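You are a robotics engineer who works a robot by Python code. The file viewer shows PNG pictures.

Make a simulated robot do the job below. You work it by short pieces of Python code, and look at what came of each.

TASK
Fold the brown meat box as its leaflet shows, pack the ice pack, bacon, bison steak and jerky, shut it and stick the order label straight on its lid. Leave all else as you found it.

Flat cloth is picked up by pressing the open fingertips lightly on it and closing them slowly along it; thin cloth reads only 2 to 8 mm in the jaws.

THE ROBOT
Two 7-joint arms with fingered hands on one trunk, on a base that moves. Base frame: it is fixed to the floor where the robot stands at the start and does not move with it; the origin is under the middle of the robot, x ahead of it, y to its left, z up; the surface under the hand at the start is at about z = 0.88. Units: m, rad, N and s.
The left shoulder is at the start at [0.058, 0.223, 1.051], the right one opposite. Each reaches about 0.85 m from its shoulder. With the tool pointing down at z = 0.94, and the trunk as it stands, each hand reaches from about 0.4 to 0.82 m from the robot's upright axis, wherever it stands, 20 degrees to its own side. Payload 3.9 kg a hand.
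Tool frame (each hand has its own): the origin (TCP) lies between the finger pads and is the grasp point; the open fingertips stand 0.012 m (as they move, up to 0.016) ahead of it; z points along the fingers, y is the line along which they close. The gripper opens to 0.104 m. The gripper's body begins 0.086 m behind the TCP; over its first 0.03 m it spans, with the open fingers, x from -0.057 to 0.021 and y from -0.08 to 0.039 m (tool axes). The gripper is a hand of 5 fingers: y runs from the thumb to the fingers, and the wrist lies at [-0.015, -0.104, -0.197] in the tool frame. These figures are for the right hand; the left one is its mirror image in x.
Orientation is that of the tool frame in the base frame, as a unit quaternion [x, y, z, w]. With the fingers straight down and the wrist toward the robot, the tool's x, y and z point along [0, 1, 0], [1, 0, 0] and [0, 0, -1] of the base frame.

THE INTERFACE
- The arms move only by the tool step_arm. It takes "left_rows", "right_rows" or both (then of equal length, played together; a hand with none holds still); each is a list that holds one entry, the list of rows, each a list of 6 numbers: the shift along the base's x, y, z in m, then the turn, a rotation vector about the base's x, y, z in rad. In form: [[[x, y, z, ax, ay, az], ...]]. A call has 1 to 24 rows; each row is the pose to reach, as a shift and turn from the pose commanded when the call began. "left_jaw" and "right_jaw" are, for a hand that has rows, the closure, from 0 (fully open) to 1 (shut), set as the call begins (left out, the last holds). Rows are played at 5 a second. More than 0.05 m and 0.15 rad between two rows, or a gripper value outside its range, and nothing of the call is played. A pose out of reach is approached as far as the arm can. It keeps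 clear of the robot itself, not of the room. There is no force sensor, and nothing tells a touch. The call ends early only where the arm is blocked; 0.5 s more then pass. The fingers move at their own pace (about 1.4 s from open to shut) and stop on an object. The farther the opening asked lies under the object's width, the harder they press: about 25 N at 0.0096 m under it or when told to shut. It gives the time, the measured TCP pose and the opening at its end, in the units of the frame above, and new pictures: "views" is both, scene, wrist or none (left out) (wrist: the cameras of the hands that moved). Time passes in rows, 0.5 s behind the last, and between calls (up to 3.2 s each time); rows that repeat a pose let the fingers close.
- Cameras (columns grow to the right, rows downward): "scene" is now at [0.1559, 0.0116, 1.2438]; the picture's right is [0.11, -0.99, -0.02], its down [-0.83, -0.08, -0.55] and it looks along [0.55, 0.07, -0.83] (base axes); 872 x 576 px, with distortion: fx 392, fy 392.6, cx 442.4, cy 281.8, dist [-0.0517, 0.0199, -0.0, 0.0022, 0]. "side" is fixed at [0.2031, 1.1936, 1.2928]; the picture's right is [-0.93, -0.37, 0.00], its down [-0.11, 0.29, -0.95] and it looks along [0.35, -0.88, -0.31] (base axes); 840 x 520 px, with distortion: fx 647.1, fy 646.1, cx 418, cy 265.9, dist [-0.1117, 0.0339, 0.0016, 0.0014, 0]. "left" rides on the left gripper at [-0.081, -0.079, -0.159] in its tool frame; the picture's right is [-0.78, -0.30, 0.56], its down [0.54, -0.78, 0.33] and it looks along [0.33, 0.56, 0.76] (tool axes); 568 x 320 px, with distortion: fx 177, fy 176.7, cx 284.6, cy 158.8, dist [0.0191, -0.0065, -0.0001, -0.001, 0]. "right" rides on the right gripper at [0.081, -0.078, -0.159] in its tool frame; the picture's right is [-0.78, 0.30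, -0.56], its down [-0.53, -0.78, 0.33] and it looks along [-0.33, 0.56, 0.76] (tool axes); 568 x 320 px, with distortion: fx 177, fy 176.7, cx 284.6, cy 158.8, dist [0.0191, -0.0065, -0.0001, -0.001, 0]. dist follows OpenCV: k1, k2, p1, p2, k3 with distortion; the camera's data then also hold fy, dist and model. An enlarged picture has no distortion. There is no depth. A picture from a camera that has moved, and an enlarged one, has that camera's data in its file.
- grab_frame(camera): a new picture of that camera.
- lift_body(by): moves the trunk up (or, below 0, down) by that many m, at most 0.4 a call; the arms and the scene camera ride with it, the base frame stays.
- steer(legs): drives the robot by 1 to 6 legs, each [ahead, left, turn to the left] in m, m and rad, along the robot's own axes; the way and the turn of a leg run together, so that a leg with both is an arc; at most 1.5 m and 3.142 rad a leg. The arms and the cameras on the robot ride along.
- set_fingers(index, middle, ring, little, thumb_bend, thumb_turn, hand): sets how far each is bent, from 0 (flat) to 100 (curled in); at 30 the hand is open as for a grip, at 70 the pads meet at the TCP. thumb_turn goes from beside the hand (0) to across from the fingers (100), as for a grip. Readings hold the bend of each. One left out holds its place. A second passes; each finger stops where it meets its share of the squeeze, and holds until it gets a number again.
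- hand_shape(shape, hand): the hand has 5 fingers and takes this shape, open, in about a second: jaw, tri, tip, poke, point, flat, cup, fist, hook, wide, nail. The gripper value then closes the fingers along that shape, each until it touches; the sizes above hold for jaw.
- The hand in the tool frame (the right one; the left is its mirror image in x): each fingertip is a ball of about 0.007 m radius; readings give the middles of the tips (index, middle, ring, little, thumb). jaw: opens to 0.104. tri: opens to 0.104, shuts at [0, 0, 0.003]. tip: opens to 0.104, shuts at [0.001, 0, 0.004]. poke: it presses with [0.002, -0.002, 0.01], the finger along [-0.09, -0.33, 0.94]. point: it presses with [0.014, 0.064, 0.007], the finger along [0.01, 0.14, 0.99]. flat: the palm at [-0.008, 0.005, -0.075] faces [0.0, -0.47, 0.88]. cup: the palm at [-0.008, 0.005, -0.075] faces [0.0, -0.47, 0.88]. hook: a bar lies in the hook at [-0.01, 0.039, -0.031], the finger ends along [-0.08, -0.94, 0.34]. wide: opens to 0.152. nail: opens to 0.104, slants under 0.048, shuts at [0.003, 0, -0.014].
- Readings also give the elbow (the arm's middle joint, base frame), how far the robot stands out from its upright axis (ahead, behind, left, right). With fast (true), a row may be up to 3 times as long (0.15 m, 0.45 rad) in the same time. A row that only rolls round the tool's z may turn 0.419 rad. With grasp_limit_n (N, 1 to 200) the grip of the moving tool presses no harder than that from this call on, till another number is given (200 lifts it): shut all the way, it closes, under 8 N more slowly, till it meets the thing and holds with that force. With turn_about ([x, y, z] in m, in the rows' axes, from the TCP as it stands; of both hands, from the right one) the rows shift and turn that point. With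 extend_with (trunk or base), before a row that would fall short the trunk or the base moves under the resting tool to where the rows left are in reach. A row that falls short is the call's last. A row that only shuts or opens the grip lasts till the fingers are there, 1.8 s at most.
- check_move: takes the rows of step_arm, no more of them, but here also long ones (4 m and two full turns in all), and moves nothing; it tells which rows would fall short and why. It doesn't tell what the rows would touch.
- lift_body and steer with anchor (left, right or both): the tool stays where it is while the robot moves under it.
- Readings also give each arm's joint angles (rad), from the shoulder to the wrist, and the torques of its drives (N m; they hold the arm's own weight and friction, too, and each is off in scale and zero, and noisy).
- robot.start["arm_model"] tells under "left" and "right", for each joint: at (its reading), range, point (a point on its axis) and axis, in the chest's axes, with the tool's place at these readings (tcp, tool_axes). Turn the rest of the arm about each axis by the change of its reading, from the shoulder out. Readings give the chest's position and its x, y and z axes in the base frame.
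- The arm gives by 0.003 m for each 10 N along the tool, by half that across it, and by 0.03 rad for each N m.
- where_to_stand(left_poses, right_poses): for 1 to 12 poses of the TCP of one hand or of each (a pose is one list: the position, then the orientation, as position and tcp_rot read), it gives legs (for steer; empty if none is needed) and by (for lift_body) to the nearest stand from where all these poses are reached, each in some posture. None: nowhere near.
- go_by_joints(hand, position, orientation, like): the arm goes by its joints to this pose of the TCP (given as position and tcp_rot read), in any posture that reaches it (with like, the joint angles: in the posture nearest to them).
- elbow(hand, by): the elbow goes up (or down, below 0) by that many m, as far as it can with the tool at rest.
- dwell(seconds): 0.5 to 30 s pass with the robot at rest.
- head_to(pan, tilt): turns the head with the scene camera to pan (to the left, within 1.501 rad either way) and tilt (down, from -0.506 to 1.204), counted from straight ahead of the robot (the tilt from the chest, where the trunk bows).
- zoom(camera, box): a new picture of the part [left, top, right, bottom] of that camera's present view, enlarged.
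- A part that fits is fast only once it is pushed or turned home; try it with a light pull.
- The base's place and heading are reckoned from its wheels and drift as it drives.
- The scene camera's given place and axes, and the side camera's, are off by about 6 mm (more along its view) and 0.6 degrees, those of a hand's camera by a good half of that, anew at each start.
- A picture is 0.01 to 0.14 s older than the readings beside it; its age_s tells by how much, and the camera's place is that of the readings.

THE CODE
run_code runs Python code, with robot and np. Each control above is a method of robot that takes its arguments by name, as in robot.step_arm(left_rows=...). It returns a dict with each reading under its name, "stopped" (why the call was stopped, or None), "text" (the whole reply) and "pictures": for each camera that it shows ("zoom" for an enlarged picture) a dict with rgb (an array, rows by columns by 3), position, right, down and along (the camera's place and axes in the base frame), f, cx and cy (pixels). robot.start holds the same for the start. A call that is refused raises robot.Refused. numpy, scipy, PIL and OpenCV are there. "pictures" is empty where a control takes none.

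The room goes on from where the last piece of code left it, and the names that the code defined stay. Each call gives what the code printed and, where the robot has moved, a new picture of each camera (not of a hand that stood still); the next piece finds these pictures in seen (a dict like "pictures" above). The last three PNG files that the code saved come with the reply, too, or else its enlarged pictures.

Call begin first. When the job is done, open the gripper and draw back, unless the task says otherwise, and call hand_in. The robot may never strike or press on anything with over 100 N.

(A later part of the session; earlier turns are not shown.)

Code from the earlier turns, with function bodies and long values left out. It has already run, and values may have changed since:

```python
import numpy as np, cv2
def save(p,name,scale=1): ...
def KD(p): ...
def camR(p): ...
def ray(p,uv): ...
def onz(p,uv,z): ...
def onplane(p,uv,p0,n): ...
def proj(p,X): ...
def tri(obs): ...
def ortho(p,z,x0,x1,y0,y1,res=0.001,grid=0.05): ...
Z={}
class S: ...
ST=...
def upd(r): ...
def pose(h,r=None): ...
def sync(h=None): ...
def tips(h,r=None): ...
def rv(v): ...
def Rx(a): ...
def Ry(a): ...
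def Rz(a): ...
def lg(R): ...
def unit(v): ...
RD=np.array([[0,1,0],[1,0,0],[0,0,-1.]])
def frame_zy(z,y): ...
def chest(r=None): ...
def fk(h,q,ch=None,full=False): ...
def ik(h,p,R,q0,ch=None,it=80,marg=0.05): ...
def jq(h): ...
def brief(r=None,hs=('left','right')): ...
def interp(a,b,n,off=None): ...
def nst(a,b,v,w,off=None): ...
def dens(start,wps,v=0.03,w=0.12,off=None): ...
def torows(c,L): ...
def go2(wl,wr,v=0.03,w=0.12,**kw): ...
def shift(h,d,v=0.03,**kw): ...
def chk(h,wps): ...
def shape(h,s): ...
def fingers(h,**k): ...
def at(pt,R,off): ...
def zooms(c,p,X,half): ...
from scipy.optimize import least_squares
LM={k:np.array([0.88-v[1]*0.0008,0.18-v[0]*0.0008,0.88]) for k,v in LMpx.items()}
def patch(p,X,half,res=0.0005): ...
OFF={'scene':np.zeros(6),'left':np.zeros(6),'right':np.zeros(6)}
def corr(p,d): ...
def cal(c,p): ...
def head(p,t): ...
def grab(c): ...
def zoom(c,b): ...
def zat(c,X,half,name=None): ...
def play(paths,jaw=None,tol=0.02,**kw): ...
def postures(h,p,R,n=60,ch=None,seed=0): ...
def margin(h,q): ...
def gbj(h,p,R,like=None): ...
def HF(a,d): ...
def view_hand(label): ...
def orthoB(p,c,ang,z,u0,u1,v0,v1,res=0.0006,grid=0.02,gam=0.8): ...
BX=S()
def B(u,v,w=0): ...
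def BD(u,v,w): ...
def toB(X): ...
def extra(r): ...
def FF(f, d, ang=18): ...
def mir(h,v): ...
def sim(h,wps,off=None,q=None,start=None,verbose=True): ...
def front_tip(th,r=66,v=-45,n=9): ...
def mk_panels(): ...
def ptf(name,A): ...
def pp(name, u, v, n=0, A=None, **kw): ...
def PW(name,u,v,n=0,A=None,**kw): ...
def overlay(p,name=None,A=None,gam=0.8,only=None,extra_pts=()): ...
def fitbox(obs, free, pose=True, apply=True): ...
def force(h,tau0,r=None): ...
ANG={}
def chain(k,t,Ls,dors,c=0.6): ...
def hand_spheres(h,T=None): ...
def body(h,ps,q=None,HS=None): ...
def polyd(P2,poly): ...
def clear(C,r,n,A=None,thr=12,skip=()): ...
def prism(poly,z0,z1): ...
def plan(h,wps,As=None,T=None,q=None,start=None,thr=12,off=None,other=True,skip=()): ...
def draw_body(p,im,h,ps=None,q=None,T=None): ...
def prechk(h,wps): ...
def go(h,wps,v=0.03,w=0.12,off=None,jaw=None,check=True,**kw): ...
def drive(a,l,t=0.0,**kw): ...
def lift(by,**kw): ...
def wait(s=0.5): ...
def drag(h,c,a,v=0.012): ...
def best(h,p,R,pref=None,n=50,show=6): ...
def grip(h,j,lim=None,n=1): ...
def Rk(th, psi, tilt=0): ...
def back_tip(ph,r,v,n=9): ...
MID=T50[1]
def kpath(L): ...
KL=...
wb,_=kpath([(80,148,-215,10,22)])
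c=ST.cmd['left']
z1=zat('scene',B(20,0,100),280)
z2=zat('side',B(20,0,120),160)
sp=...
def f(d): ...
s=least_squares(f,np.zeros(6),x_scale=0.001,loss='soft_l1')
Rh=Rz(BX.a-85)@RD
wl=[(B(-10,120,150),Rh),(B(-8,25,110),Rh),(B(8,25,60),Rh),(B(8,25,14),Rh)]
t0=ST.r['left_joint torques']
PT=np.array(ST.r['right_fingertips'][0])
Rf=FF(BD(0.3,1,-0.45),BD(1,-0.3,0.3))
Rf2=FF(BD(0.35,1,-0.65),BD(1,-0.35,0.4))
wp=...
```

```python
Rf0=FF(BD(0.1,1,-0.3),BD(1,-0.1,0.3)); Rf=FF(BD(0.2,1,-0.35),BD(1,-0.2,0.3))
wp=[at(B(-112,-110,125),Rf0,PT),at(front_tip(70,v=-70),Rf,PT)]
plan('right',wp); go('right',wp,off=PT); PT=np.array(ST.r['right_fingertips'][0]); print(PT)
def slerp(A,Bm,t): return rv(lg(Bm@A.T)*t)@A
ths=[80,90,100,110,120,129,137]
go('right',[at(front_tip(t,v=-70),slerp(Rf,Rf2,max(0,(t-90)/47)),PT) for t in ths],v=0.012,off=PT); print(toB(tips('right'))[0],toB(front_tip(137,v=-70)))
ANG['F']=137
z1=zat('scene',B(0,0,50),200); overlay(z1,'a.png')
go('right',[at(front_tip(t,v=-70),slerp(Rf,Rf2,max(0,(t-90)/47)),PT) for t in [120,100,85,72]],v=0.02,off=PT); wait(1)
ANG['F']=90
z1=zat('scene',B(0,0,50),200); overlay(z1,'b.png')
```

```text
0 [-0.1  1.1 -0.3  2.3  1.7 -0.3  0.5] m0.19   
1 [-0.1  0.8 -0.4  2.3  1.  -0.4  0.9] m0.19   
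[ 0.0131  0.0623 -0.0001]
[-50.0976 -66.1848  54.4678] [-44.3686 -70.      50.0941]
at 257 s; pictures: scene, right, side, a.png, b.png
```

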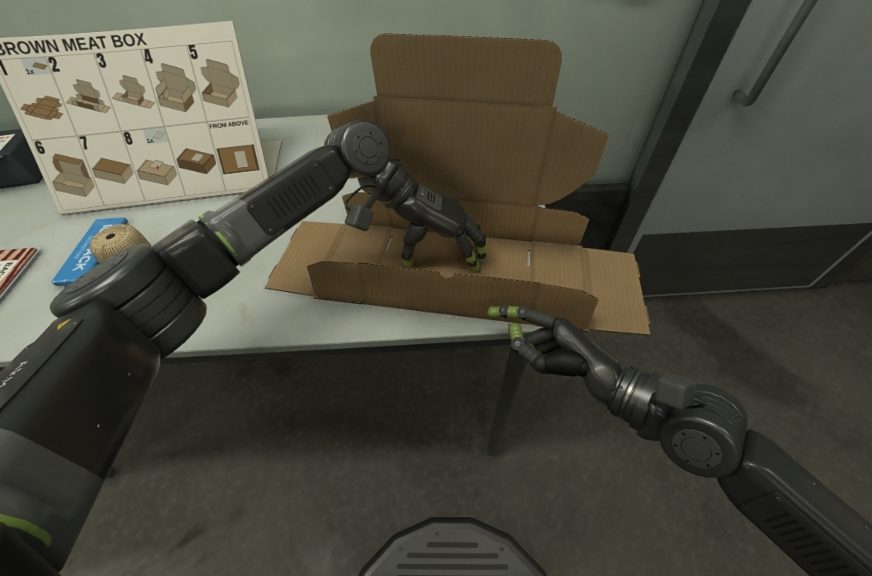

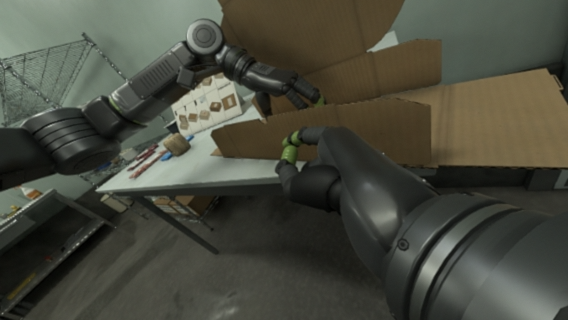

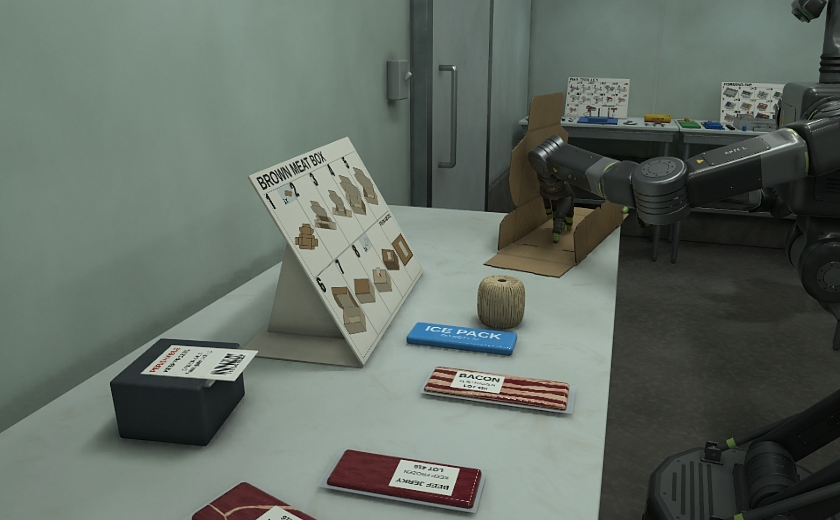

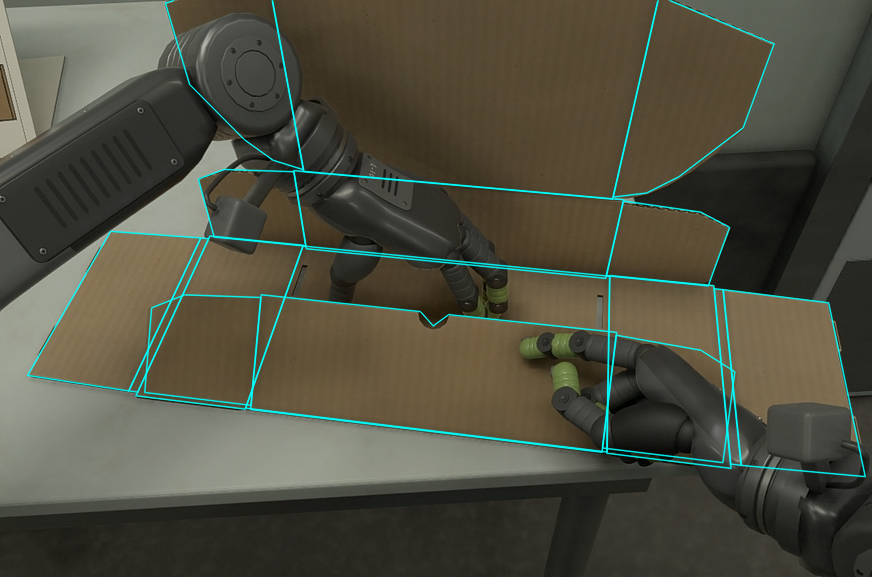

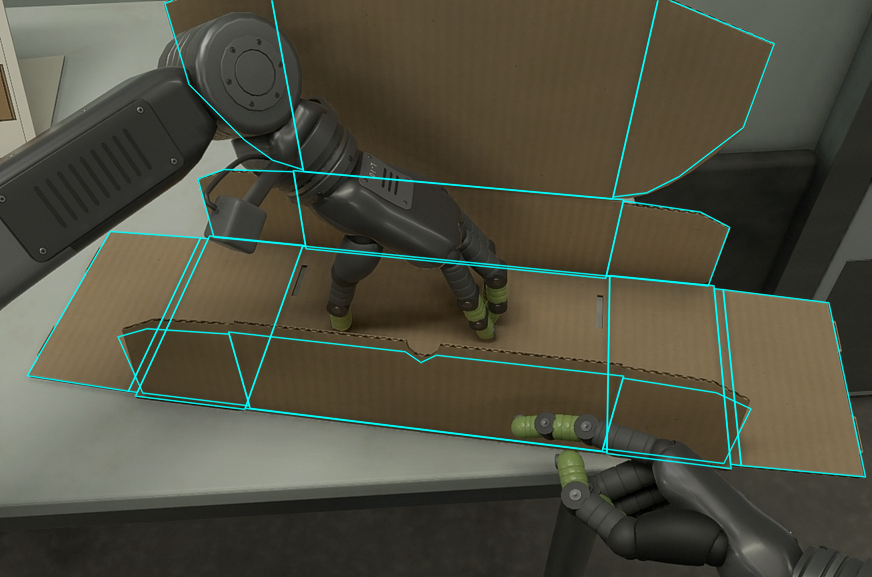

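```python
ANG['F']=96
def flap_tip(name,al,r=58,h=48,n=9,**kw):
    s=1 if name[1]=='l' else -1; su=-1 if name[0]=='F' else 1
    A=dict(ANG); A.update({name:al,name[0]:90}); A.update(kw)
    return PW(name,su*(86.5+h),s*(126+r),-2.8-n+1.4,A)
def mB(h,x):
    return BD(x[0],x[1]*(1 if h=='right' else -1),x[2])
def flap_path(h,wall,als,r=58):
    name=wall+h[0]; P=np.array(ST.r[h+'_fingertips'][0]); wp=[];As=[]
    for al in als:
        t=np.clip(al/135,0,1)
        fu=(0.2-0.45*t) if wall=='F' else (-0.25+0.5*t)
        R=FF(mB(h,[fu,1,-0.7]),mB(h,[1,-fu,0.5]))
        wp.append(at(flap_tip(name,al,r),R,P)); As.append({name:max(al,0),wall:90})
    return wp,As,P
als=[-15,0,25,50,75,100,120,135]
wp,As,P=flap_path('right','F',als); q=plan('right',wp,As,thr=10); print(chk('right',wp)[:150])
wp2,As,P=flap_path('right','K',als); 
for a in As: a['Fr']=90
plan('right',wp2,As,thr=10,q=q,start=wp[-1])
```

```text
0 [-0.3  1.4 -0.3  2.3  1.5 -0.1  0.5] m0.20   
1 [-0.2  1.4 -0.3  2.2  1.7 -0.2  0.4] m0.26  Fr:idxT 1,idx3 2,idx2 4 
2 [-0.   1.2 -0.3  2.1  1.9 -0.5  0.1] m0.40  Fr:idxT 1,idx3 4 
3 [ 0.2  1.1 -0.4  2.   1.9 -0.7  0.1] m0.53  Fr:idxT 1,idx3 6 
4 [ 0.3  1.  -0.4  1.9  1.9 -0.8  0. ] m0.64  Fr:idxT 1,idx3 7 
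5 [ 0.4  0.9 -0.5  1.8  1.8 -0.9  0. ] m0.72  Fr:idxT 1,idx3 8 
6 [ 0.5  0.9 -0.5  1.8  1.8 -1.  -0. ] m0.75  Fr:idxT 1,idx3 7 
7 [ 0.5  0.8 -0.6  1.7  1.8 -1.  -0. ] m0.77  Fr:idxT 1,idx3 7 
every row is in reach | right fingertips at the last pose, as now bent (base frame): [[0.354, -0.395, 0.93], [0.326, -0.484, 0.94], [0.331, -0.496, 0.
0 [ 0.9  0.6 -0.6  0.9  1.9 -1.4 -0.4] m0.61  Kr:thT 5,th3 6 
1 [ 0.9  0.7 -0.6  1.   1.9 -1.4 -0.4] m0.63  Kr:idxT 1,idx3 2,thT 6 
2 [ 0.7  0.8 -0.5  1.3  1.9 -1.2 -0.3] m0.80  Kr:idxT 1,idx3 5,thT 10 
3 [ 0.6  0.9 -0.5  1.5  1.9 -1.  -0.1] m0.90  Kr:idxT 1,idx3 6 
4 [ 0.5  0.9 -0.5  1.7  1.8 -0.8  0.1] m0.82  Kr:idxT 1,idx3 7 
5 [ 0.5  0.9 -0.6  1.8  1.6 -0.7  0.3] m0.69  Kr:idxT 1,idx3 8 
6 [ 0.5  0.9 -0.6  1.9  1.4 -0.6  0.6] m0.64  Fr:thT 0,th3 2  Kr:idxT 1,idx3 7 
7 [ 0.5  0.8 -0.7  1.9  1.2 -0.6  0.8] m0.62  Fr:th2 -1,th3 -0,thT 5  Kr:idxT 1,idx3 7
at 259 s; pictures: scene, side
```

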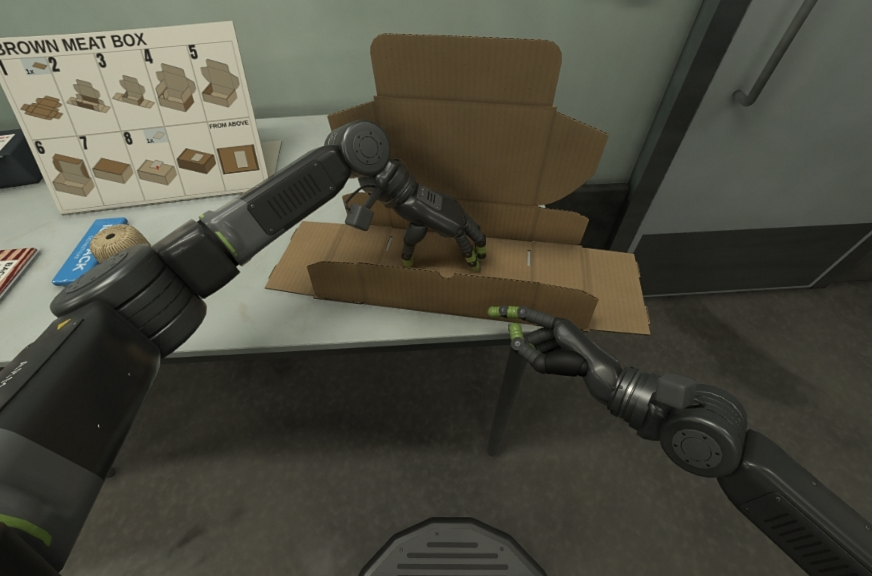

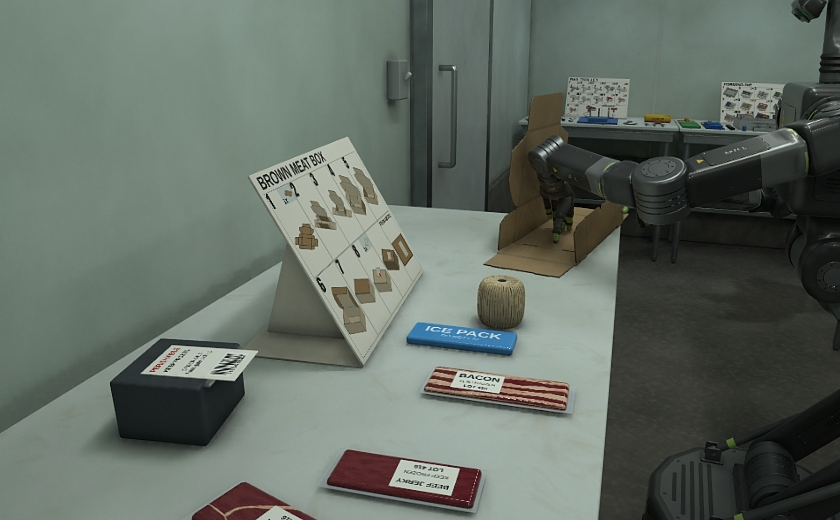

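```python
wp,As,P=flap_path('right','K',[-15,0,15,30,45,60,75,90,105,118,130])
pre=[at(B(-125,-160,110),Rf0,P),at(B(-60,-260,110),wp[0][1],P),at(B(112,-260,65),wp[0][1],P)]
plan('right',pre+wp[:1],thr=15)
go('right',pre+wp[:1],off=P); P=np.array(ST.r['right_fingertips'][0]); print(P)
wp,As,P=flap_path('right','K',[0,15,30,45,60,75,90,105,118,130])
go('right',wp,v=0.012,off=P); ANG['Kr']=130
z1=zat('scene',B(0,-100,50),150); overlay(z1,'a.png')
wp,As,P=flap_path('right','K',[110,90,70]); go('right',wp,v=0.02,off=P); wait(1); ANG['Kr']=88
z1=zat('scene',B(0,-100,50),150); overlay(z1,'b.png')
```

```text
0 [-0.4  1.1  0.   2.3  2.2 -0.4 -0. ] m0.21   
1 [ 0.2  1.2 -0.2  1.7  2.3 -1.2 -0.3] m0.33   
2 [ 1.   0.7 -0.5  0.7  1.9 -1.6 -0.6] m0.43   
3 [ 0.9  0.6 -0.5  0.9  1.9 -1.4 -0.4] m0.49  Kr:thT 6,th3 6 
[0.0144 0.0637 0.0001]
at 274 s; pictures: scene, right, left, side, a.png, b.png
```

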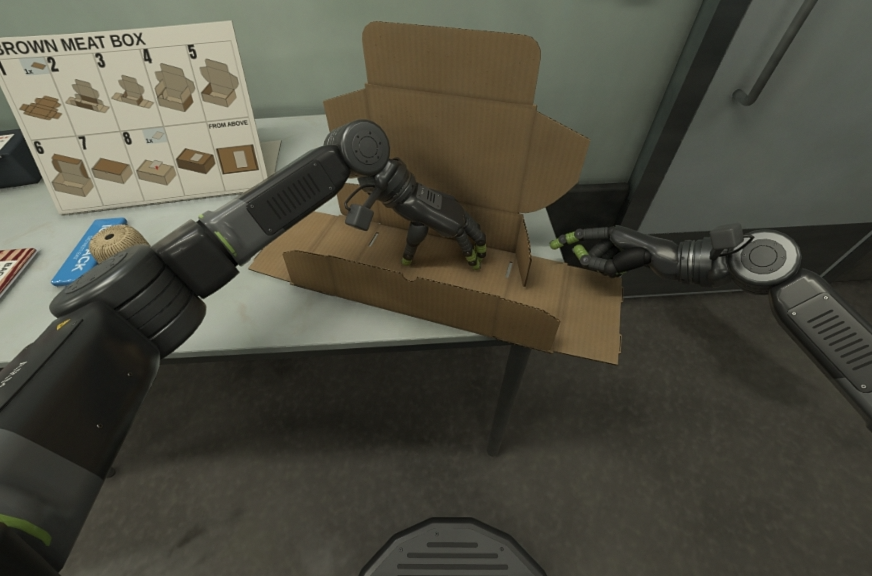

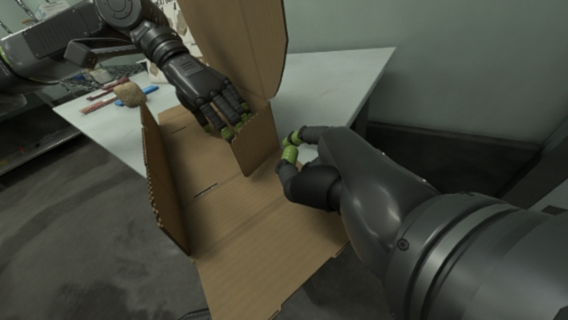

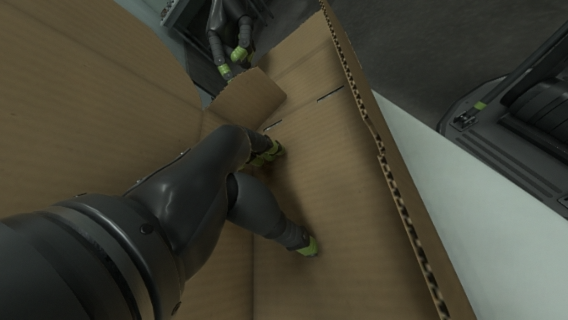

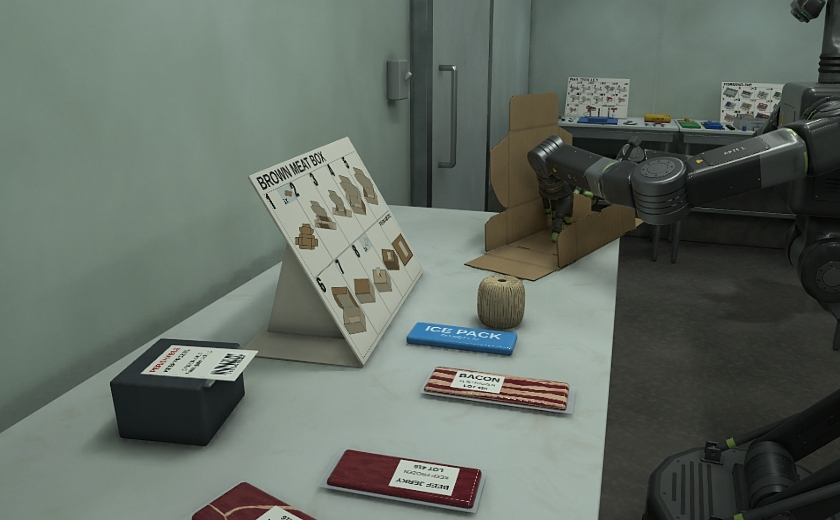

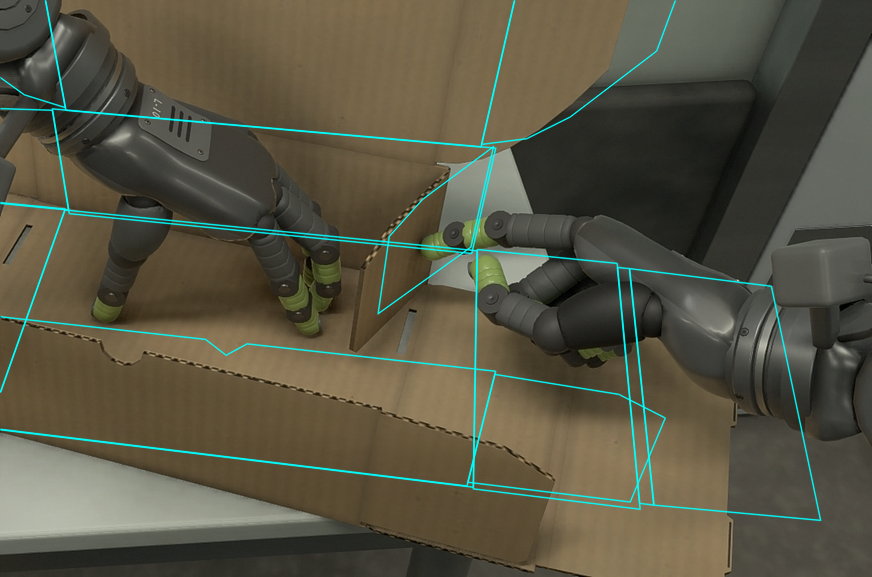

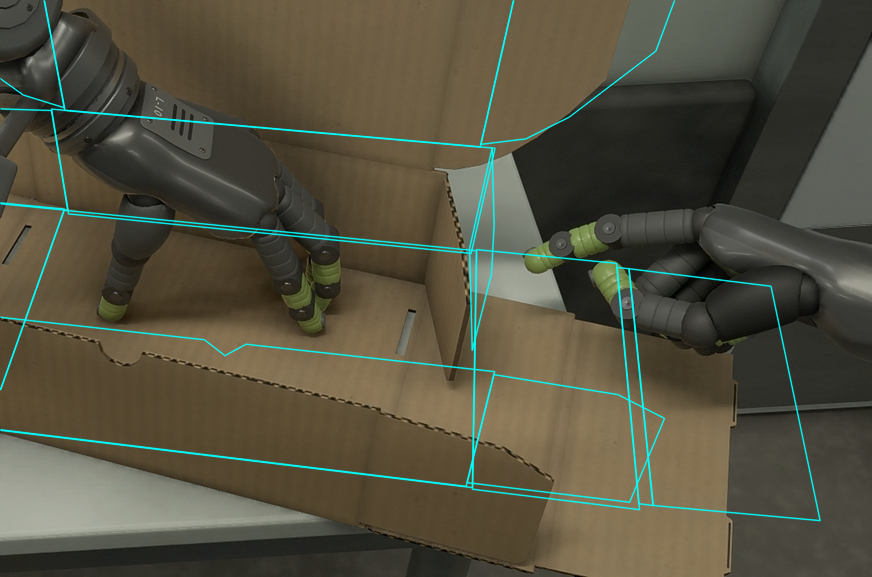

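```python
brief(); print(force('left',t0),toB(tips('left'))[[0,1,4]],ST.r['chest position'])
z1=zat('scene',B(0,0,80),260); save(z1,'a.png')
z3=zat('right',B(40,-100,30),120); save(z3,'b.png',1.5)
```

```text
left p [ 0.4196 -0.2903  0.893 ] err mm [ 1.1 -2.9  7. ] deg [-1.6 -0.5  0.6] open 0.1012 q [ 1.24  0.34 -1.18  1.17  1.68 -1.24 -0.96] elb [0.2  0.01 1.07]
right p [ 0.3621 -0.4958  0.9146] err mm [0.1 0.2 2.9] deg [ 0.   0.2 -0. ] open 0.0 q [ 0.47  0.88 -0.46  1.67  1.8  -0.9   0.06] elb [ 0.01 -0.78  0.99]
[ 4.775  -2.366  11.8627] [[  9.2142 -34.9664   8.9135]
 [ 26.6558 -35.3378   6.8563]
 [  4.0427  80.064    6.993 ]] [-0.1351, -0.3061, 1.1773]
at 274 s; pictures: a.png, b.png
```

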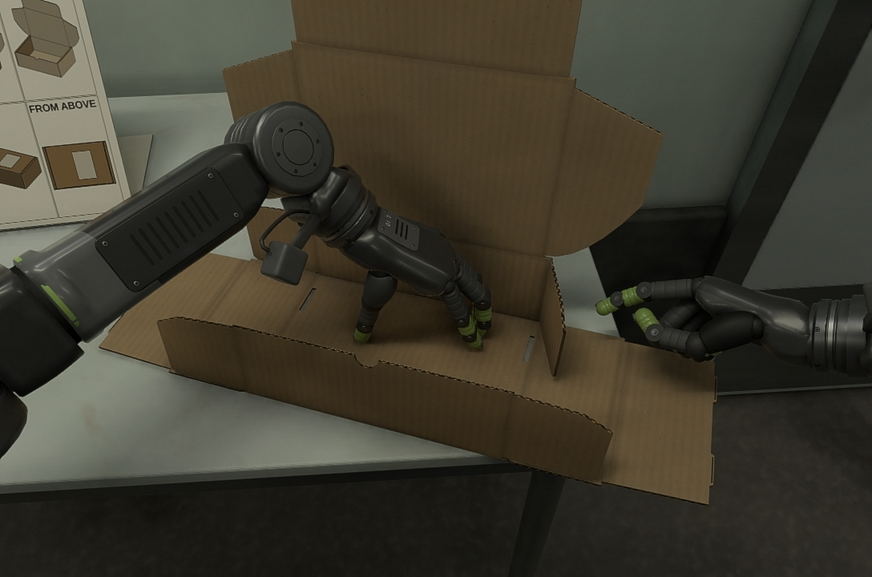

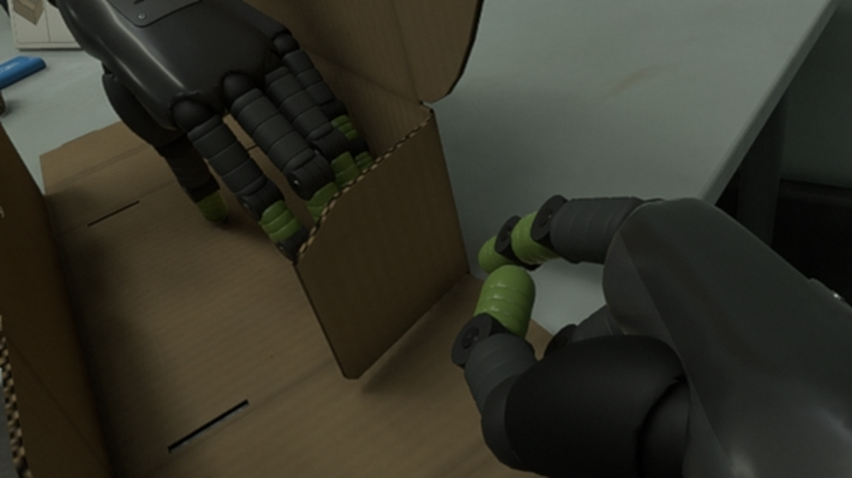

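```python
ANG['Kr']=75; BX.a=-17
fitbox([(z1,'Fl',-152,207,(157,320)),(z1,'Fr',-152,-207,(612,432)),(z1,'Ir',-81,-300,(708,503)),(z1,'Ir',81,-300,(714,361)),(z1,'Il',-81,300,(100,347)),(z1,'Dr',306,-191,(662,132)),(z1,'Dl',306,191,(223,69)),(z1,'K',169,-126,(549,256)),(z1,'Kr',89.5,-207,(555,376)),(z1,'Kr',152,-207,(564,337)),(z1,'floor',46,122.5,(308,299)),(z1,'floor',46,-122.5,(529,348))],['F','K','D','Kr'])
overlay(z1,'a.png'); im=overlay(z3); save(im,'b.png',1.5)
print(clear(*body('left',pose('left'),jq('left')),thr=20))
```

```text
fit {'F': np.float64(95.7), 'K': np.float64(89.3), 'D': np.float64(-4.1), 'Kr': np.float64(68.7)} [ 0.4025 -0.2722  0.8825] -17.47 res [0.7 0.8 0.5 0.2 2.7 0.7 0.6 5.1 2.9 2.2 1.9 1.1]
floor:thT -1,midT -0,idxT 2  K:litT 1,lit3 2,lit2 3  D:lit1 5,palm 10,lit2 12  table:thT 2,midT 3,idxT 5
at 274 s; pictures: a.png, b.png
```

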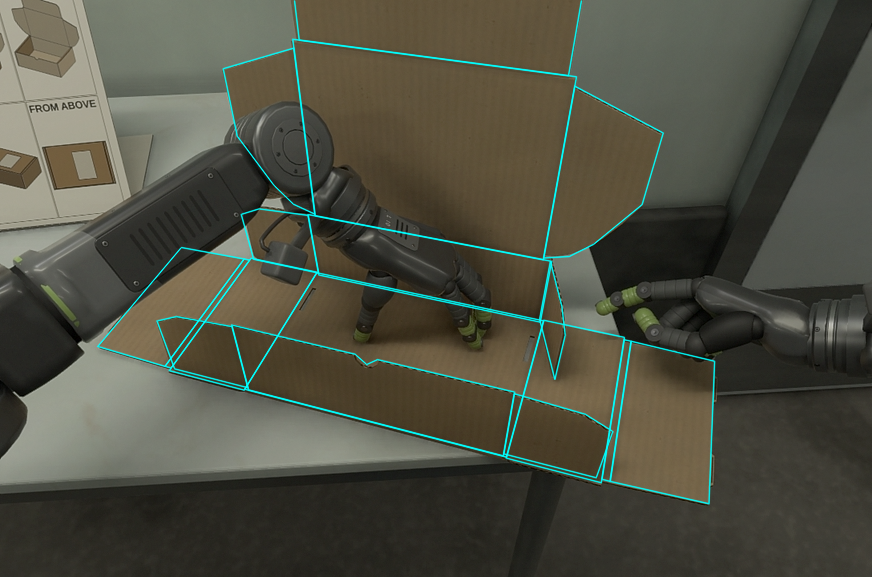

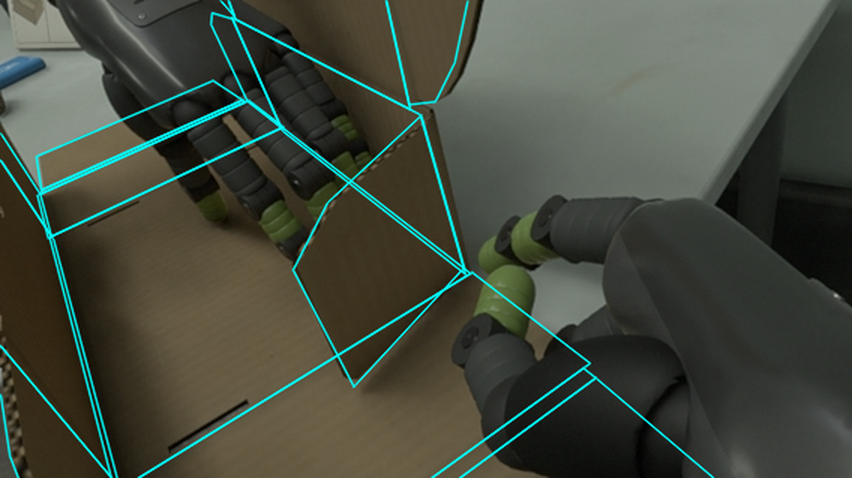

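```python
open('/workdir/lib7.py','w').write('''
LOG=[]
def upd(r):
    if 'left_position' in r:
        ST.r=r; LOG.append({k:v for k,v in r.items() if k not in ('pictures','text')})
    return r
def gpatch(p,X,half,res=0.001):
    g=np.arange(-half,half+res/2,res); A,Bq=np.meshgrid(-g,-g,indexing='ij')
    uv=proj(p,np.stack([X[0]+A.ravel(),X[1]+Bq.ravel(),np.full(A.size,X[2])],1)).reshape(A.shape+(2,)).astype(np.float32)
    im=cv2.remap(np.asarray(p['rgb']).astype(np.float32),uv[...,0],uv[...,1],cv2.INTER_LINEAR)
    return cv2.GaussianBlur((im[...,0]-im[...,2])/(im.sum(2)+30),(0,0),1)
class Tracker:
    def __init__(s,pts):
        s.pts=pts; p=grab('scene'); s.T=[gpatch(p,X,0.018) for X in pts]
    def __call__(s):
        p=grab('scene'); out=[]
        for X,T in zip(s.pts,s.T):
            m=cv2.matchTemplate(gpatch(p,X,0.038),T,cv2.TM_CCOEFF_NORMED); _,mx,_,loc=cv2.minMaxLoc(m); n=(m.shape[0]-1)/2
            out.append((int(-(loc[1]-n)),int(-(loc[0]-n))) if mx>0.85 else None)
        return out
def guarded(h,wps,trk,lim=5,v=0.012,off=None,labels=None,**kw):
    prechk(h,wps); t0=ST.r[h+'_joint torques']
    for i,b in enumerate(wps):
        go(h,[b],v=v,off=off,check=False,**kw); d=trk() if trk else []
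        F=force(h,t0)
        print(labels[i] if labels else i,d,'F',np.round(F@Rz(BX.a),1),'err',np.round(toB(pose(h)[0])-toB(ST.cmd[h][0]),1))
        if any(x is not None and np.hypot(*x)>lim for x in d): print('MOVED'); return False
    return True
def hold(h,u,v,R,press=5.5,jaw=None,via=None):
    go(h,(via or [])+[(B(u,v,14),R)],jaw=jaw); t0=ST.r[h+'_joint torques']
    go(h,[(B(u,v,10-press),R)],v=0.005,check=False); print('hold',np.round(force(h,t0),1),np.round(toB(tips(h))[[0,1,4]],0).tolist())
''')
exec(open('/workdir/lib7.py').read())
c=ST.cmd['left']; Rh=Rz(BX.a-75)@RD
plan('left',[(B(-10,15,14),Rh)],thr=20)
hold('left',-10,15,Rh,press=8,via=[(c[0]+[0,0,0.02],c[1]),(B(-10,15,24),Rh)])
ANG['D']=3; ANG['K']=90
def flap_path(h,wall,als,r=64,hs=None,steep=1.1):
    name=wall+h[0]; P=np.array(ST.r[h+'_fingertips'][0]); wp=[];As=[]
    for i,al in enumerate(als):
        t=np.clip(al/135,0,1)
        fu=(0.25-0.5*t) if wall=='F' else (-0.3+0.5*t)
        R=FF(mB(h,[fu,1,-steep]),mB(h,[1,-fu,0.5]))
        hh=np.interp(al,[0,60,135],[20,36,40]) if hs is None else hs
        wp.append(at(flap_tip(name,al,r,hh),R,P)); As.append({name:max(al,0),wall:90})
    return wp,As,P
als=[55,70,85,100,115,128]
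wp,As,P=flap_path('right','K',als); plan('right',wp,As,thr=10)
als=[-15,0,20,40,60,85,110,130]
wp2,As,P=flap_path('right','F',als); plan('right',wp2,As,thr=10)
z1=zat('scene',B(0,0,80),260); overlay(z1,'a.png')
```

```text
0 [ 1.2  0.5 -1.2  1.3  1.7 -1.3 -0.9] m0.75  floor:midT 2,idxT 4,thT 5  table:midT 4,idxT 7,thT 7 
hold [ 1.6  1.7 14.2] [[-2.0, -40.0, 10.0], [15.0, -37.0, 11.0], [-27.0, 75.0, 10.0]]
0 [ 0.5  1.  -0.6  1.9  1.4 -0.9  0.6] m0.58  Kr:idxT 1,idx3 6 
1 [ 0.5  1.  -0.6  2.   1.2 -0.9  0.7] m0.51  Kr:idxT 1,idx3 6 
2 [ 0.5  0.9 -0.7  2.1  1.1 -0.9  0.9] m0.45  Kr:idxT 1,idx3 6 
3 [ 0.5  0.9 -0.7  2.1  0.9 -0.9  1.1] m0.42  Kr:idxT 1,idx3 6 
4 [ 0.6  0.8 -0.7  2.1  0.8 -1.   1.2] m0.41  Kr:idxT 1,idx3 5 
5 [ 0.6  0.7 -0.7  2.1  0.7 -1.   1.2] m0.42  Kr:idxT 1,idx3 5 OTHER idxT-mid2 38
0 [-0.1  0.9 -0.4  2.5  0.5 -0.9  1.2] m0.05 E0.034  
1 [-0.2  0.8 -0.3  2.5  0.6 -0.9  1.2] m0.05 E0.023 Fr:idxT 1,idx3 1,idx2 2 
2 [-0.1  0.9 -0.3  2.5  0.7 -1.   1.1] m0.05 E0.002 Fr:idxT 1,idx3 2,idx2 6 
3 [ 0.1  0.9 -0.3  2.4  0.9 -1.   1.1] m0.14  Fr:idxT 1,idx3 4 
4 [ 0.2  0.9 -0.4  2.3  1.  -1.   0.9] m0.23  Fr:idxT 1,idx3 5 
5 [ 0.4  0.9 -0.5  2.2  1.1 -1.   0.8] m0.34  Fr:idxT 1,idx3 6 
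6 [ 0.5  0.8 -0.5  2.1  1.2 -1.   0.7] m0.42  Fr:idxT 1,idx3 6 
7 [ 0.5  0.7 -0.6  2.1  1.2 -1.1  0.7] m0.46  Fr:idxT 1,idx3 6
at 279 s; pictures: scene, left, side, a.png
```

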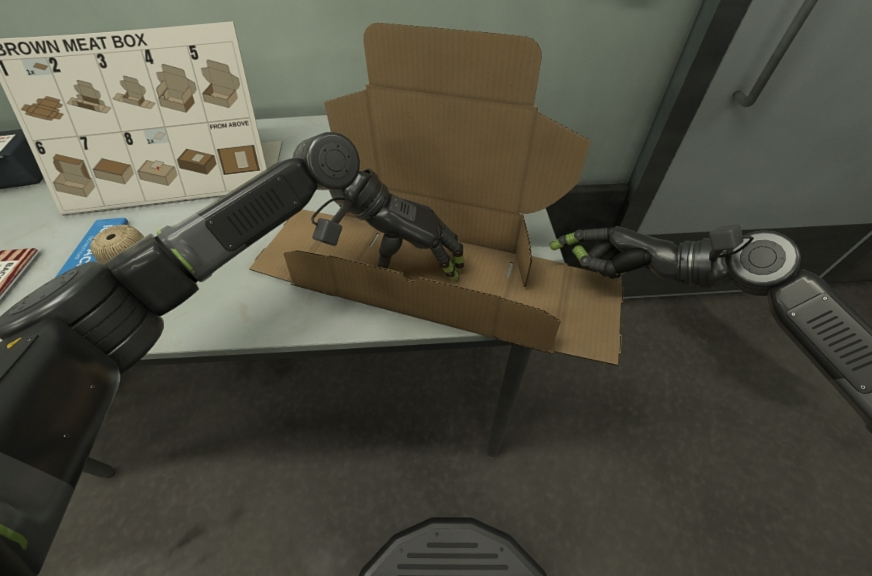

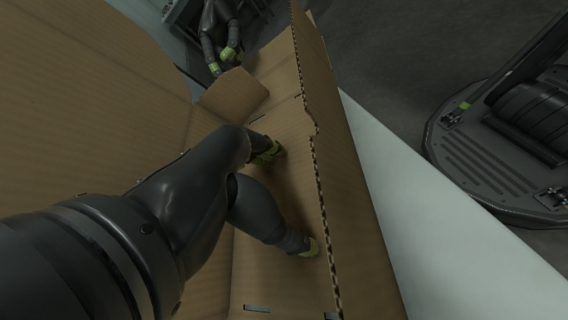

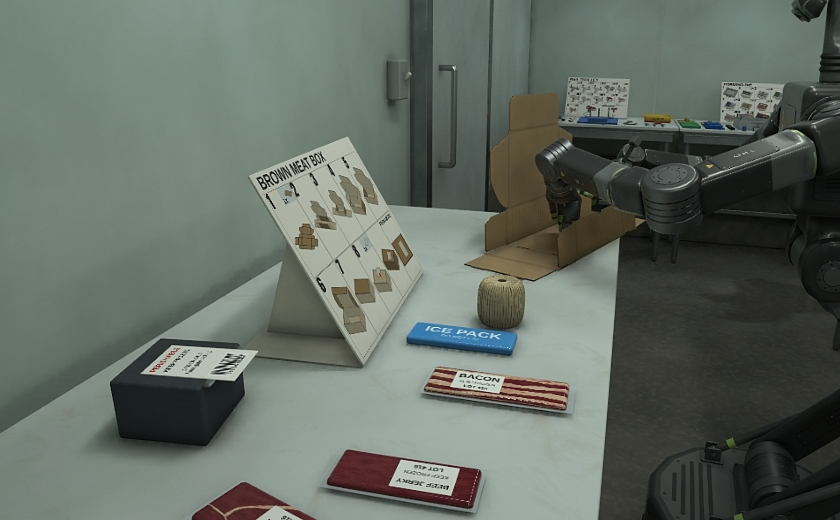

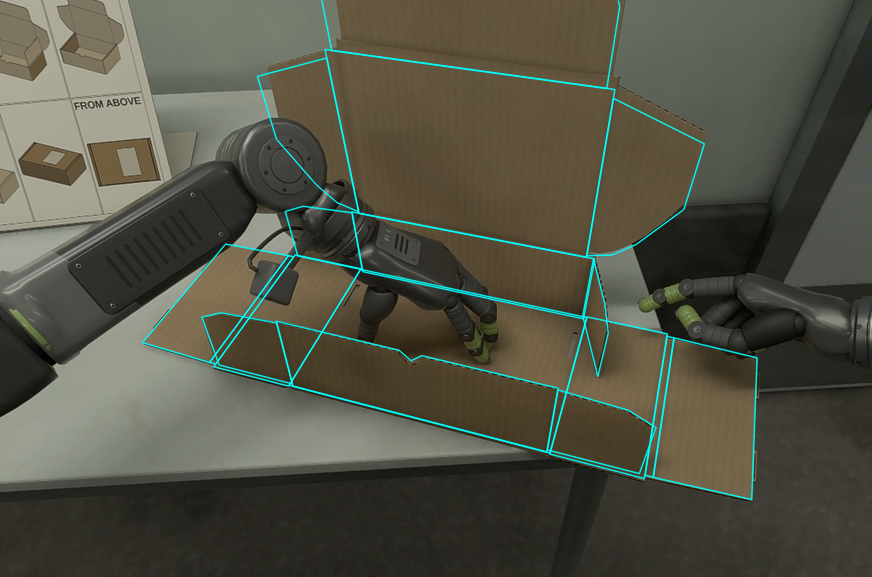

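```python
ANG['K']=87.5; ANG['D']=-2
trk=Tracker([B(-81,300),B(-81,-300),B(46,-122.5)])
als=[55,75,90,105,118,128]
wp,As,P=flap_path('right','K',als,hs=38)
ok=guarded('right',wp,trk,off=P,labels=als)
ANG['Kr']=128; z1=zat('scene',B(0,-100,50),150); overlay(z1,'a.png')
wp,As,P=flap_path('right','K',[110,90,70],hs=38); go('right',wp,v=0.02,off=P); wait(1); ANG['Kr']=88
z1=zat('scene',B(0,-100,50),150); overlay(z1,'b.png')
```

```text
55 [(0, 0), (0, 0), (0, 0)] F [-3.3 -3.4  2.4] err [1.1 3.9 0.8]
75 [(0, 0), (0, 0), (0, 0)] F [-2.7 -4.7  3.5] err [-0.2  1.9  1.6]
90 [(0, 0), (0, 0), None] F [-3.2 -7.4  3.5] err [0.5 1.3 1.9]
105 [(0, 0), (0, 0), None] F [ -3.7 -10.    4.6] err [0.2 0.7 1.2]
118 [(0, 0), (0, 0), None] F [ -4.1 -11.4   3.8] err [1.  1.9 1.1]
128 [(0, 0), (0, 0), None] F [ -3.8 -12.    3.1] err [0.4 1.  1. ]
at 297 s; pictures: scene, right, left, side, a.png, b.png
```

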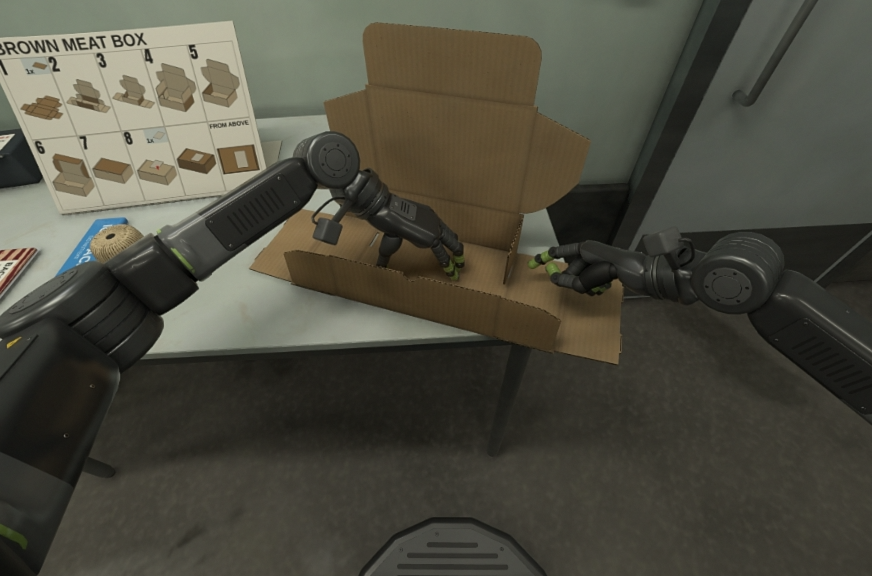

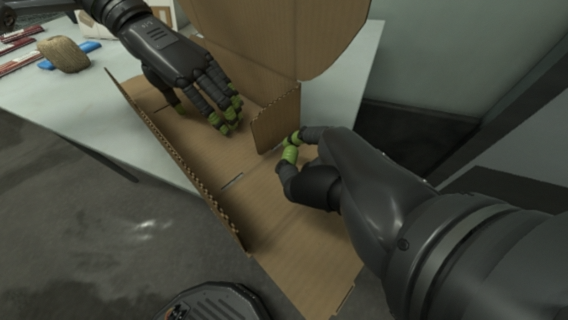

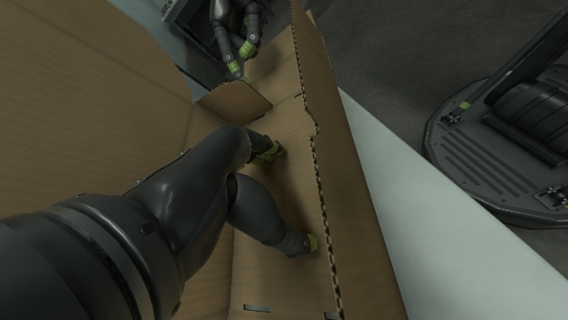

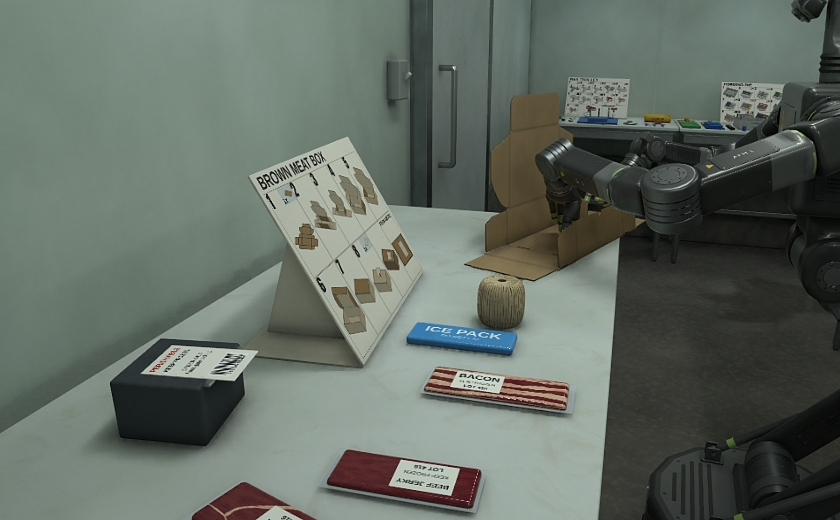

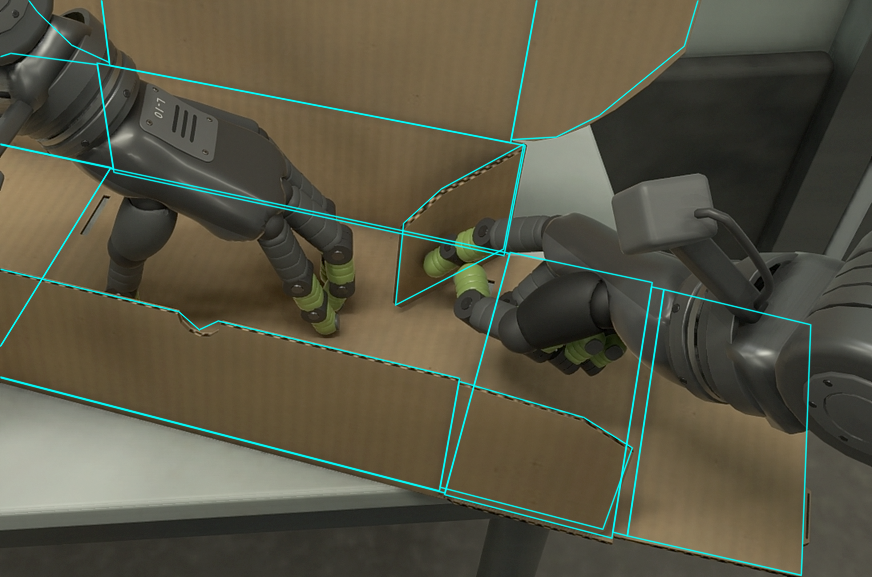

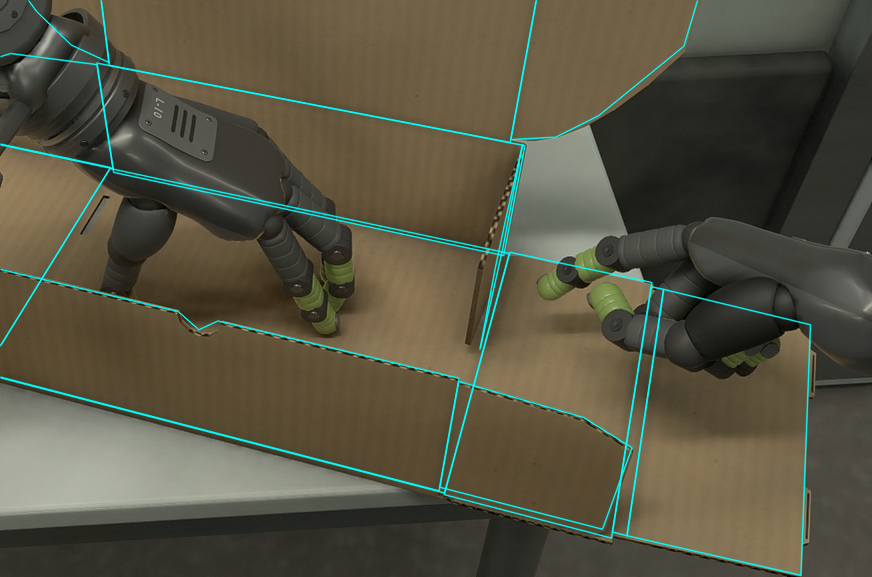

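```python
ANG['Kr']=92; ANG['F']=94
def flap_path(h,wall,als,r=64,hs=None):
    name=wall+h[0]; P=np.array(ST.r[h+'_fingertips'][0]); wp=[];As=[]
    for i,al in enumerate(als):
        t=np.clip(al/135,0,1)
        fu=(0.12-0.37*t) if wall=='F' else (-0.3+0.5*t)
        steep=np.interp(al,[0,60],[0.7,1.1]) if wall=='F' else 1.1
        R=FF(mB(h,[fu,1,-steep]),mB(h,[1,-fu,0.5]))
        hh=np.interp(al,[0,60,135],[22,38,40]) if hs is None else hs
        wp.append(at(flap_tip(name,al,r,hh),R,P)); As.append({name:max(al,0),wall:90})
    return wp,As,P
def pathcheck(h,wps,thr=8,off=None,T=None,skip=(),A=None):
    HS=hand_spheres(h,T); q=jq(h); last=''
    AA=dict(ANG); AA.update(A or {})
    for i,b in enumerate(dens(ST.cmd[h],wps,0.012,0.08,off)):
        q,e=ik(h,b[0],b[1],q); s=clear(*body(h,b,q,HS),A=AA,thr=thr,skip=skip)
        if s and s!=last: print('  step',i,np.round(toB(b[0]),0),s)
        last=s
als=[-14,0,12,24,36,50,70,90,110,124]
wp,As,P=flap_path('right','F',als)
pre=[at(B(0,-240,70),wp[0][1],P),at(B(-104,-240,50),wp[0][1],P)]
plan('right',pre+wp,[{},{}]+As,thr=8); pathcheck('right',pre+wp[:1],off=P); print(chk('right',pre+wp)[:200])
```

```text
0 [ 0.   1.4 -0.4  2.2  1.6 -0.2  0.5] m0.33   
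1 [-0.9  1.3  0.3  2.4  0.8 -0.2  1.2] m0.07   
2 [-0.3  1.1 -0.3  2.4  0.6 -0.4  1.2] m0.07   
3 [-0.3  1.1 -0.3  2.4  0.7 -0.4  1.1] m0.13  Fr:idxT 1,idx3 2,idx2 5 
4 [-0.1  1.2 -0.4  2.4  0.8 -0.4  1.1] m0.14  Fr:idxT 1,idx3 3 
5 [ 0.   1.2 -0.5  2.3  0.9 -0.5  1.1] m0.17  Fr:idxT 1,idx3 4 
6 [ 0.2  1.2 -0.5  2.3  1.  -0.6  1. ] m0.20  Fr:idxT 1,idx3 5 
7 [ 0.3  1.1 -0.6  2.3  1.1 -0.7  0.9] m0.24  Fr:idxT 1,idx3 6 
8 [ 0.4  1.1 -0.6  2.2  1.2 -0.8  0.9] m0.31  Fr:idxT 1,idx3 6 
9 [ 0.5  1.  -0.7  2.1  1.2 -0.9  0.8] m0.38  Fr:idxT 1,idx3 7 
10 [ 0.6  0.9 -0.7  2.1  1.2 -0.9  0.7] m0.43  Fr:idxT 1,idx3 7 
11 [ 0.6  0.9 -0.7  2.1  1.2 -0.9  0.7] m0.46  Fr:idxT 1,idx3 6 
every row is in reach | right fingertips at the last pose, as now bent (base frame): [[0.346, -0.357, 0.922], [0.301, -0.433, 0.952], [0.303, -0.447, 0.947], [0.307, -0.459, 0.942], [0.322, -0.382, 0.
at 299 s; pictures: scene, side
```

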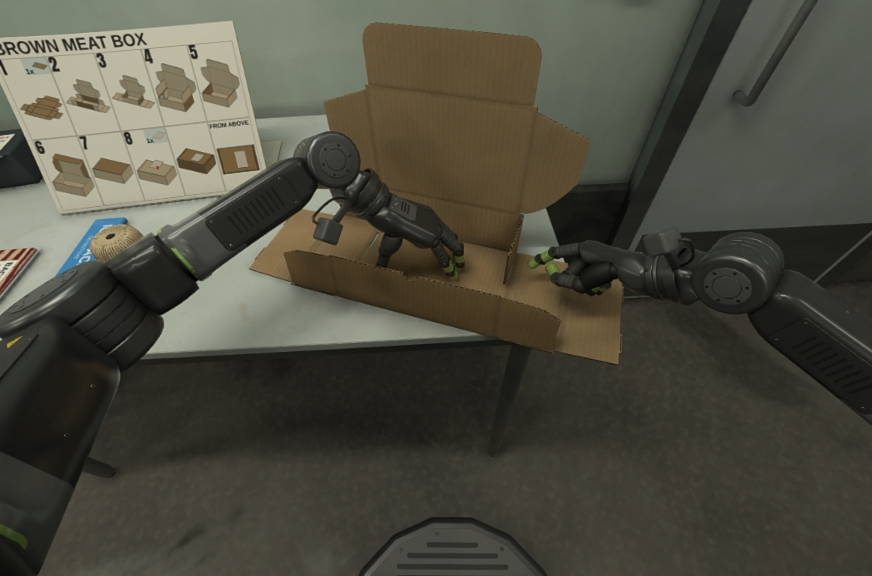

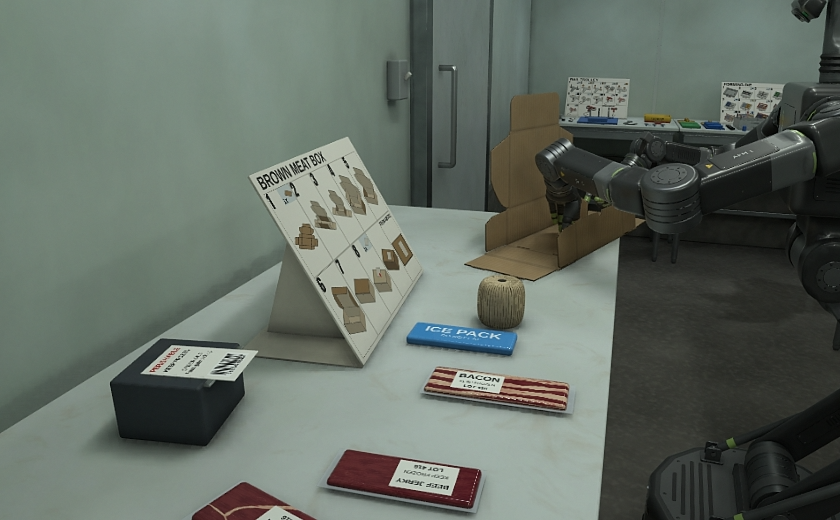

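```python
trk=Tracker([B(-81,300),B(-81,-300),B(81,300)])
go('right',pre+wp[:1],off=P)
wp,As,P=flap_path('right','F',als); print(P)
ok=guarded('right',wp[1:],trk,off=P,labels=als[1:])
ANG['Fr']=124; z1=zat('scene',B(0,-100,50),150); overlay(z1,'a.png')
if ok:
    wp,As,P=flap_path('right','F',[105,85,65],hs=40); go('right',wp,v=0.02,off=P); wait(1); ANG['Fr']=90
    z1=zat('scene',B(0,-100,50),150); overlay(z1,'b.png')
```

```text
[0.0141 0.0638 0.0004]
0 [(0, 0), (20, -11), (0, 0)] F [-2.  -1.5  0.5] err [0.7 1.3 0.3]
MOVED
at 307 s; pictures: scene, right, side, a.png
```

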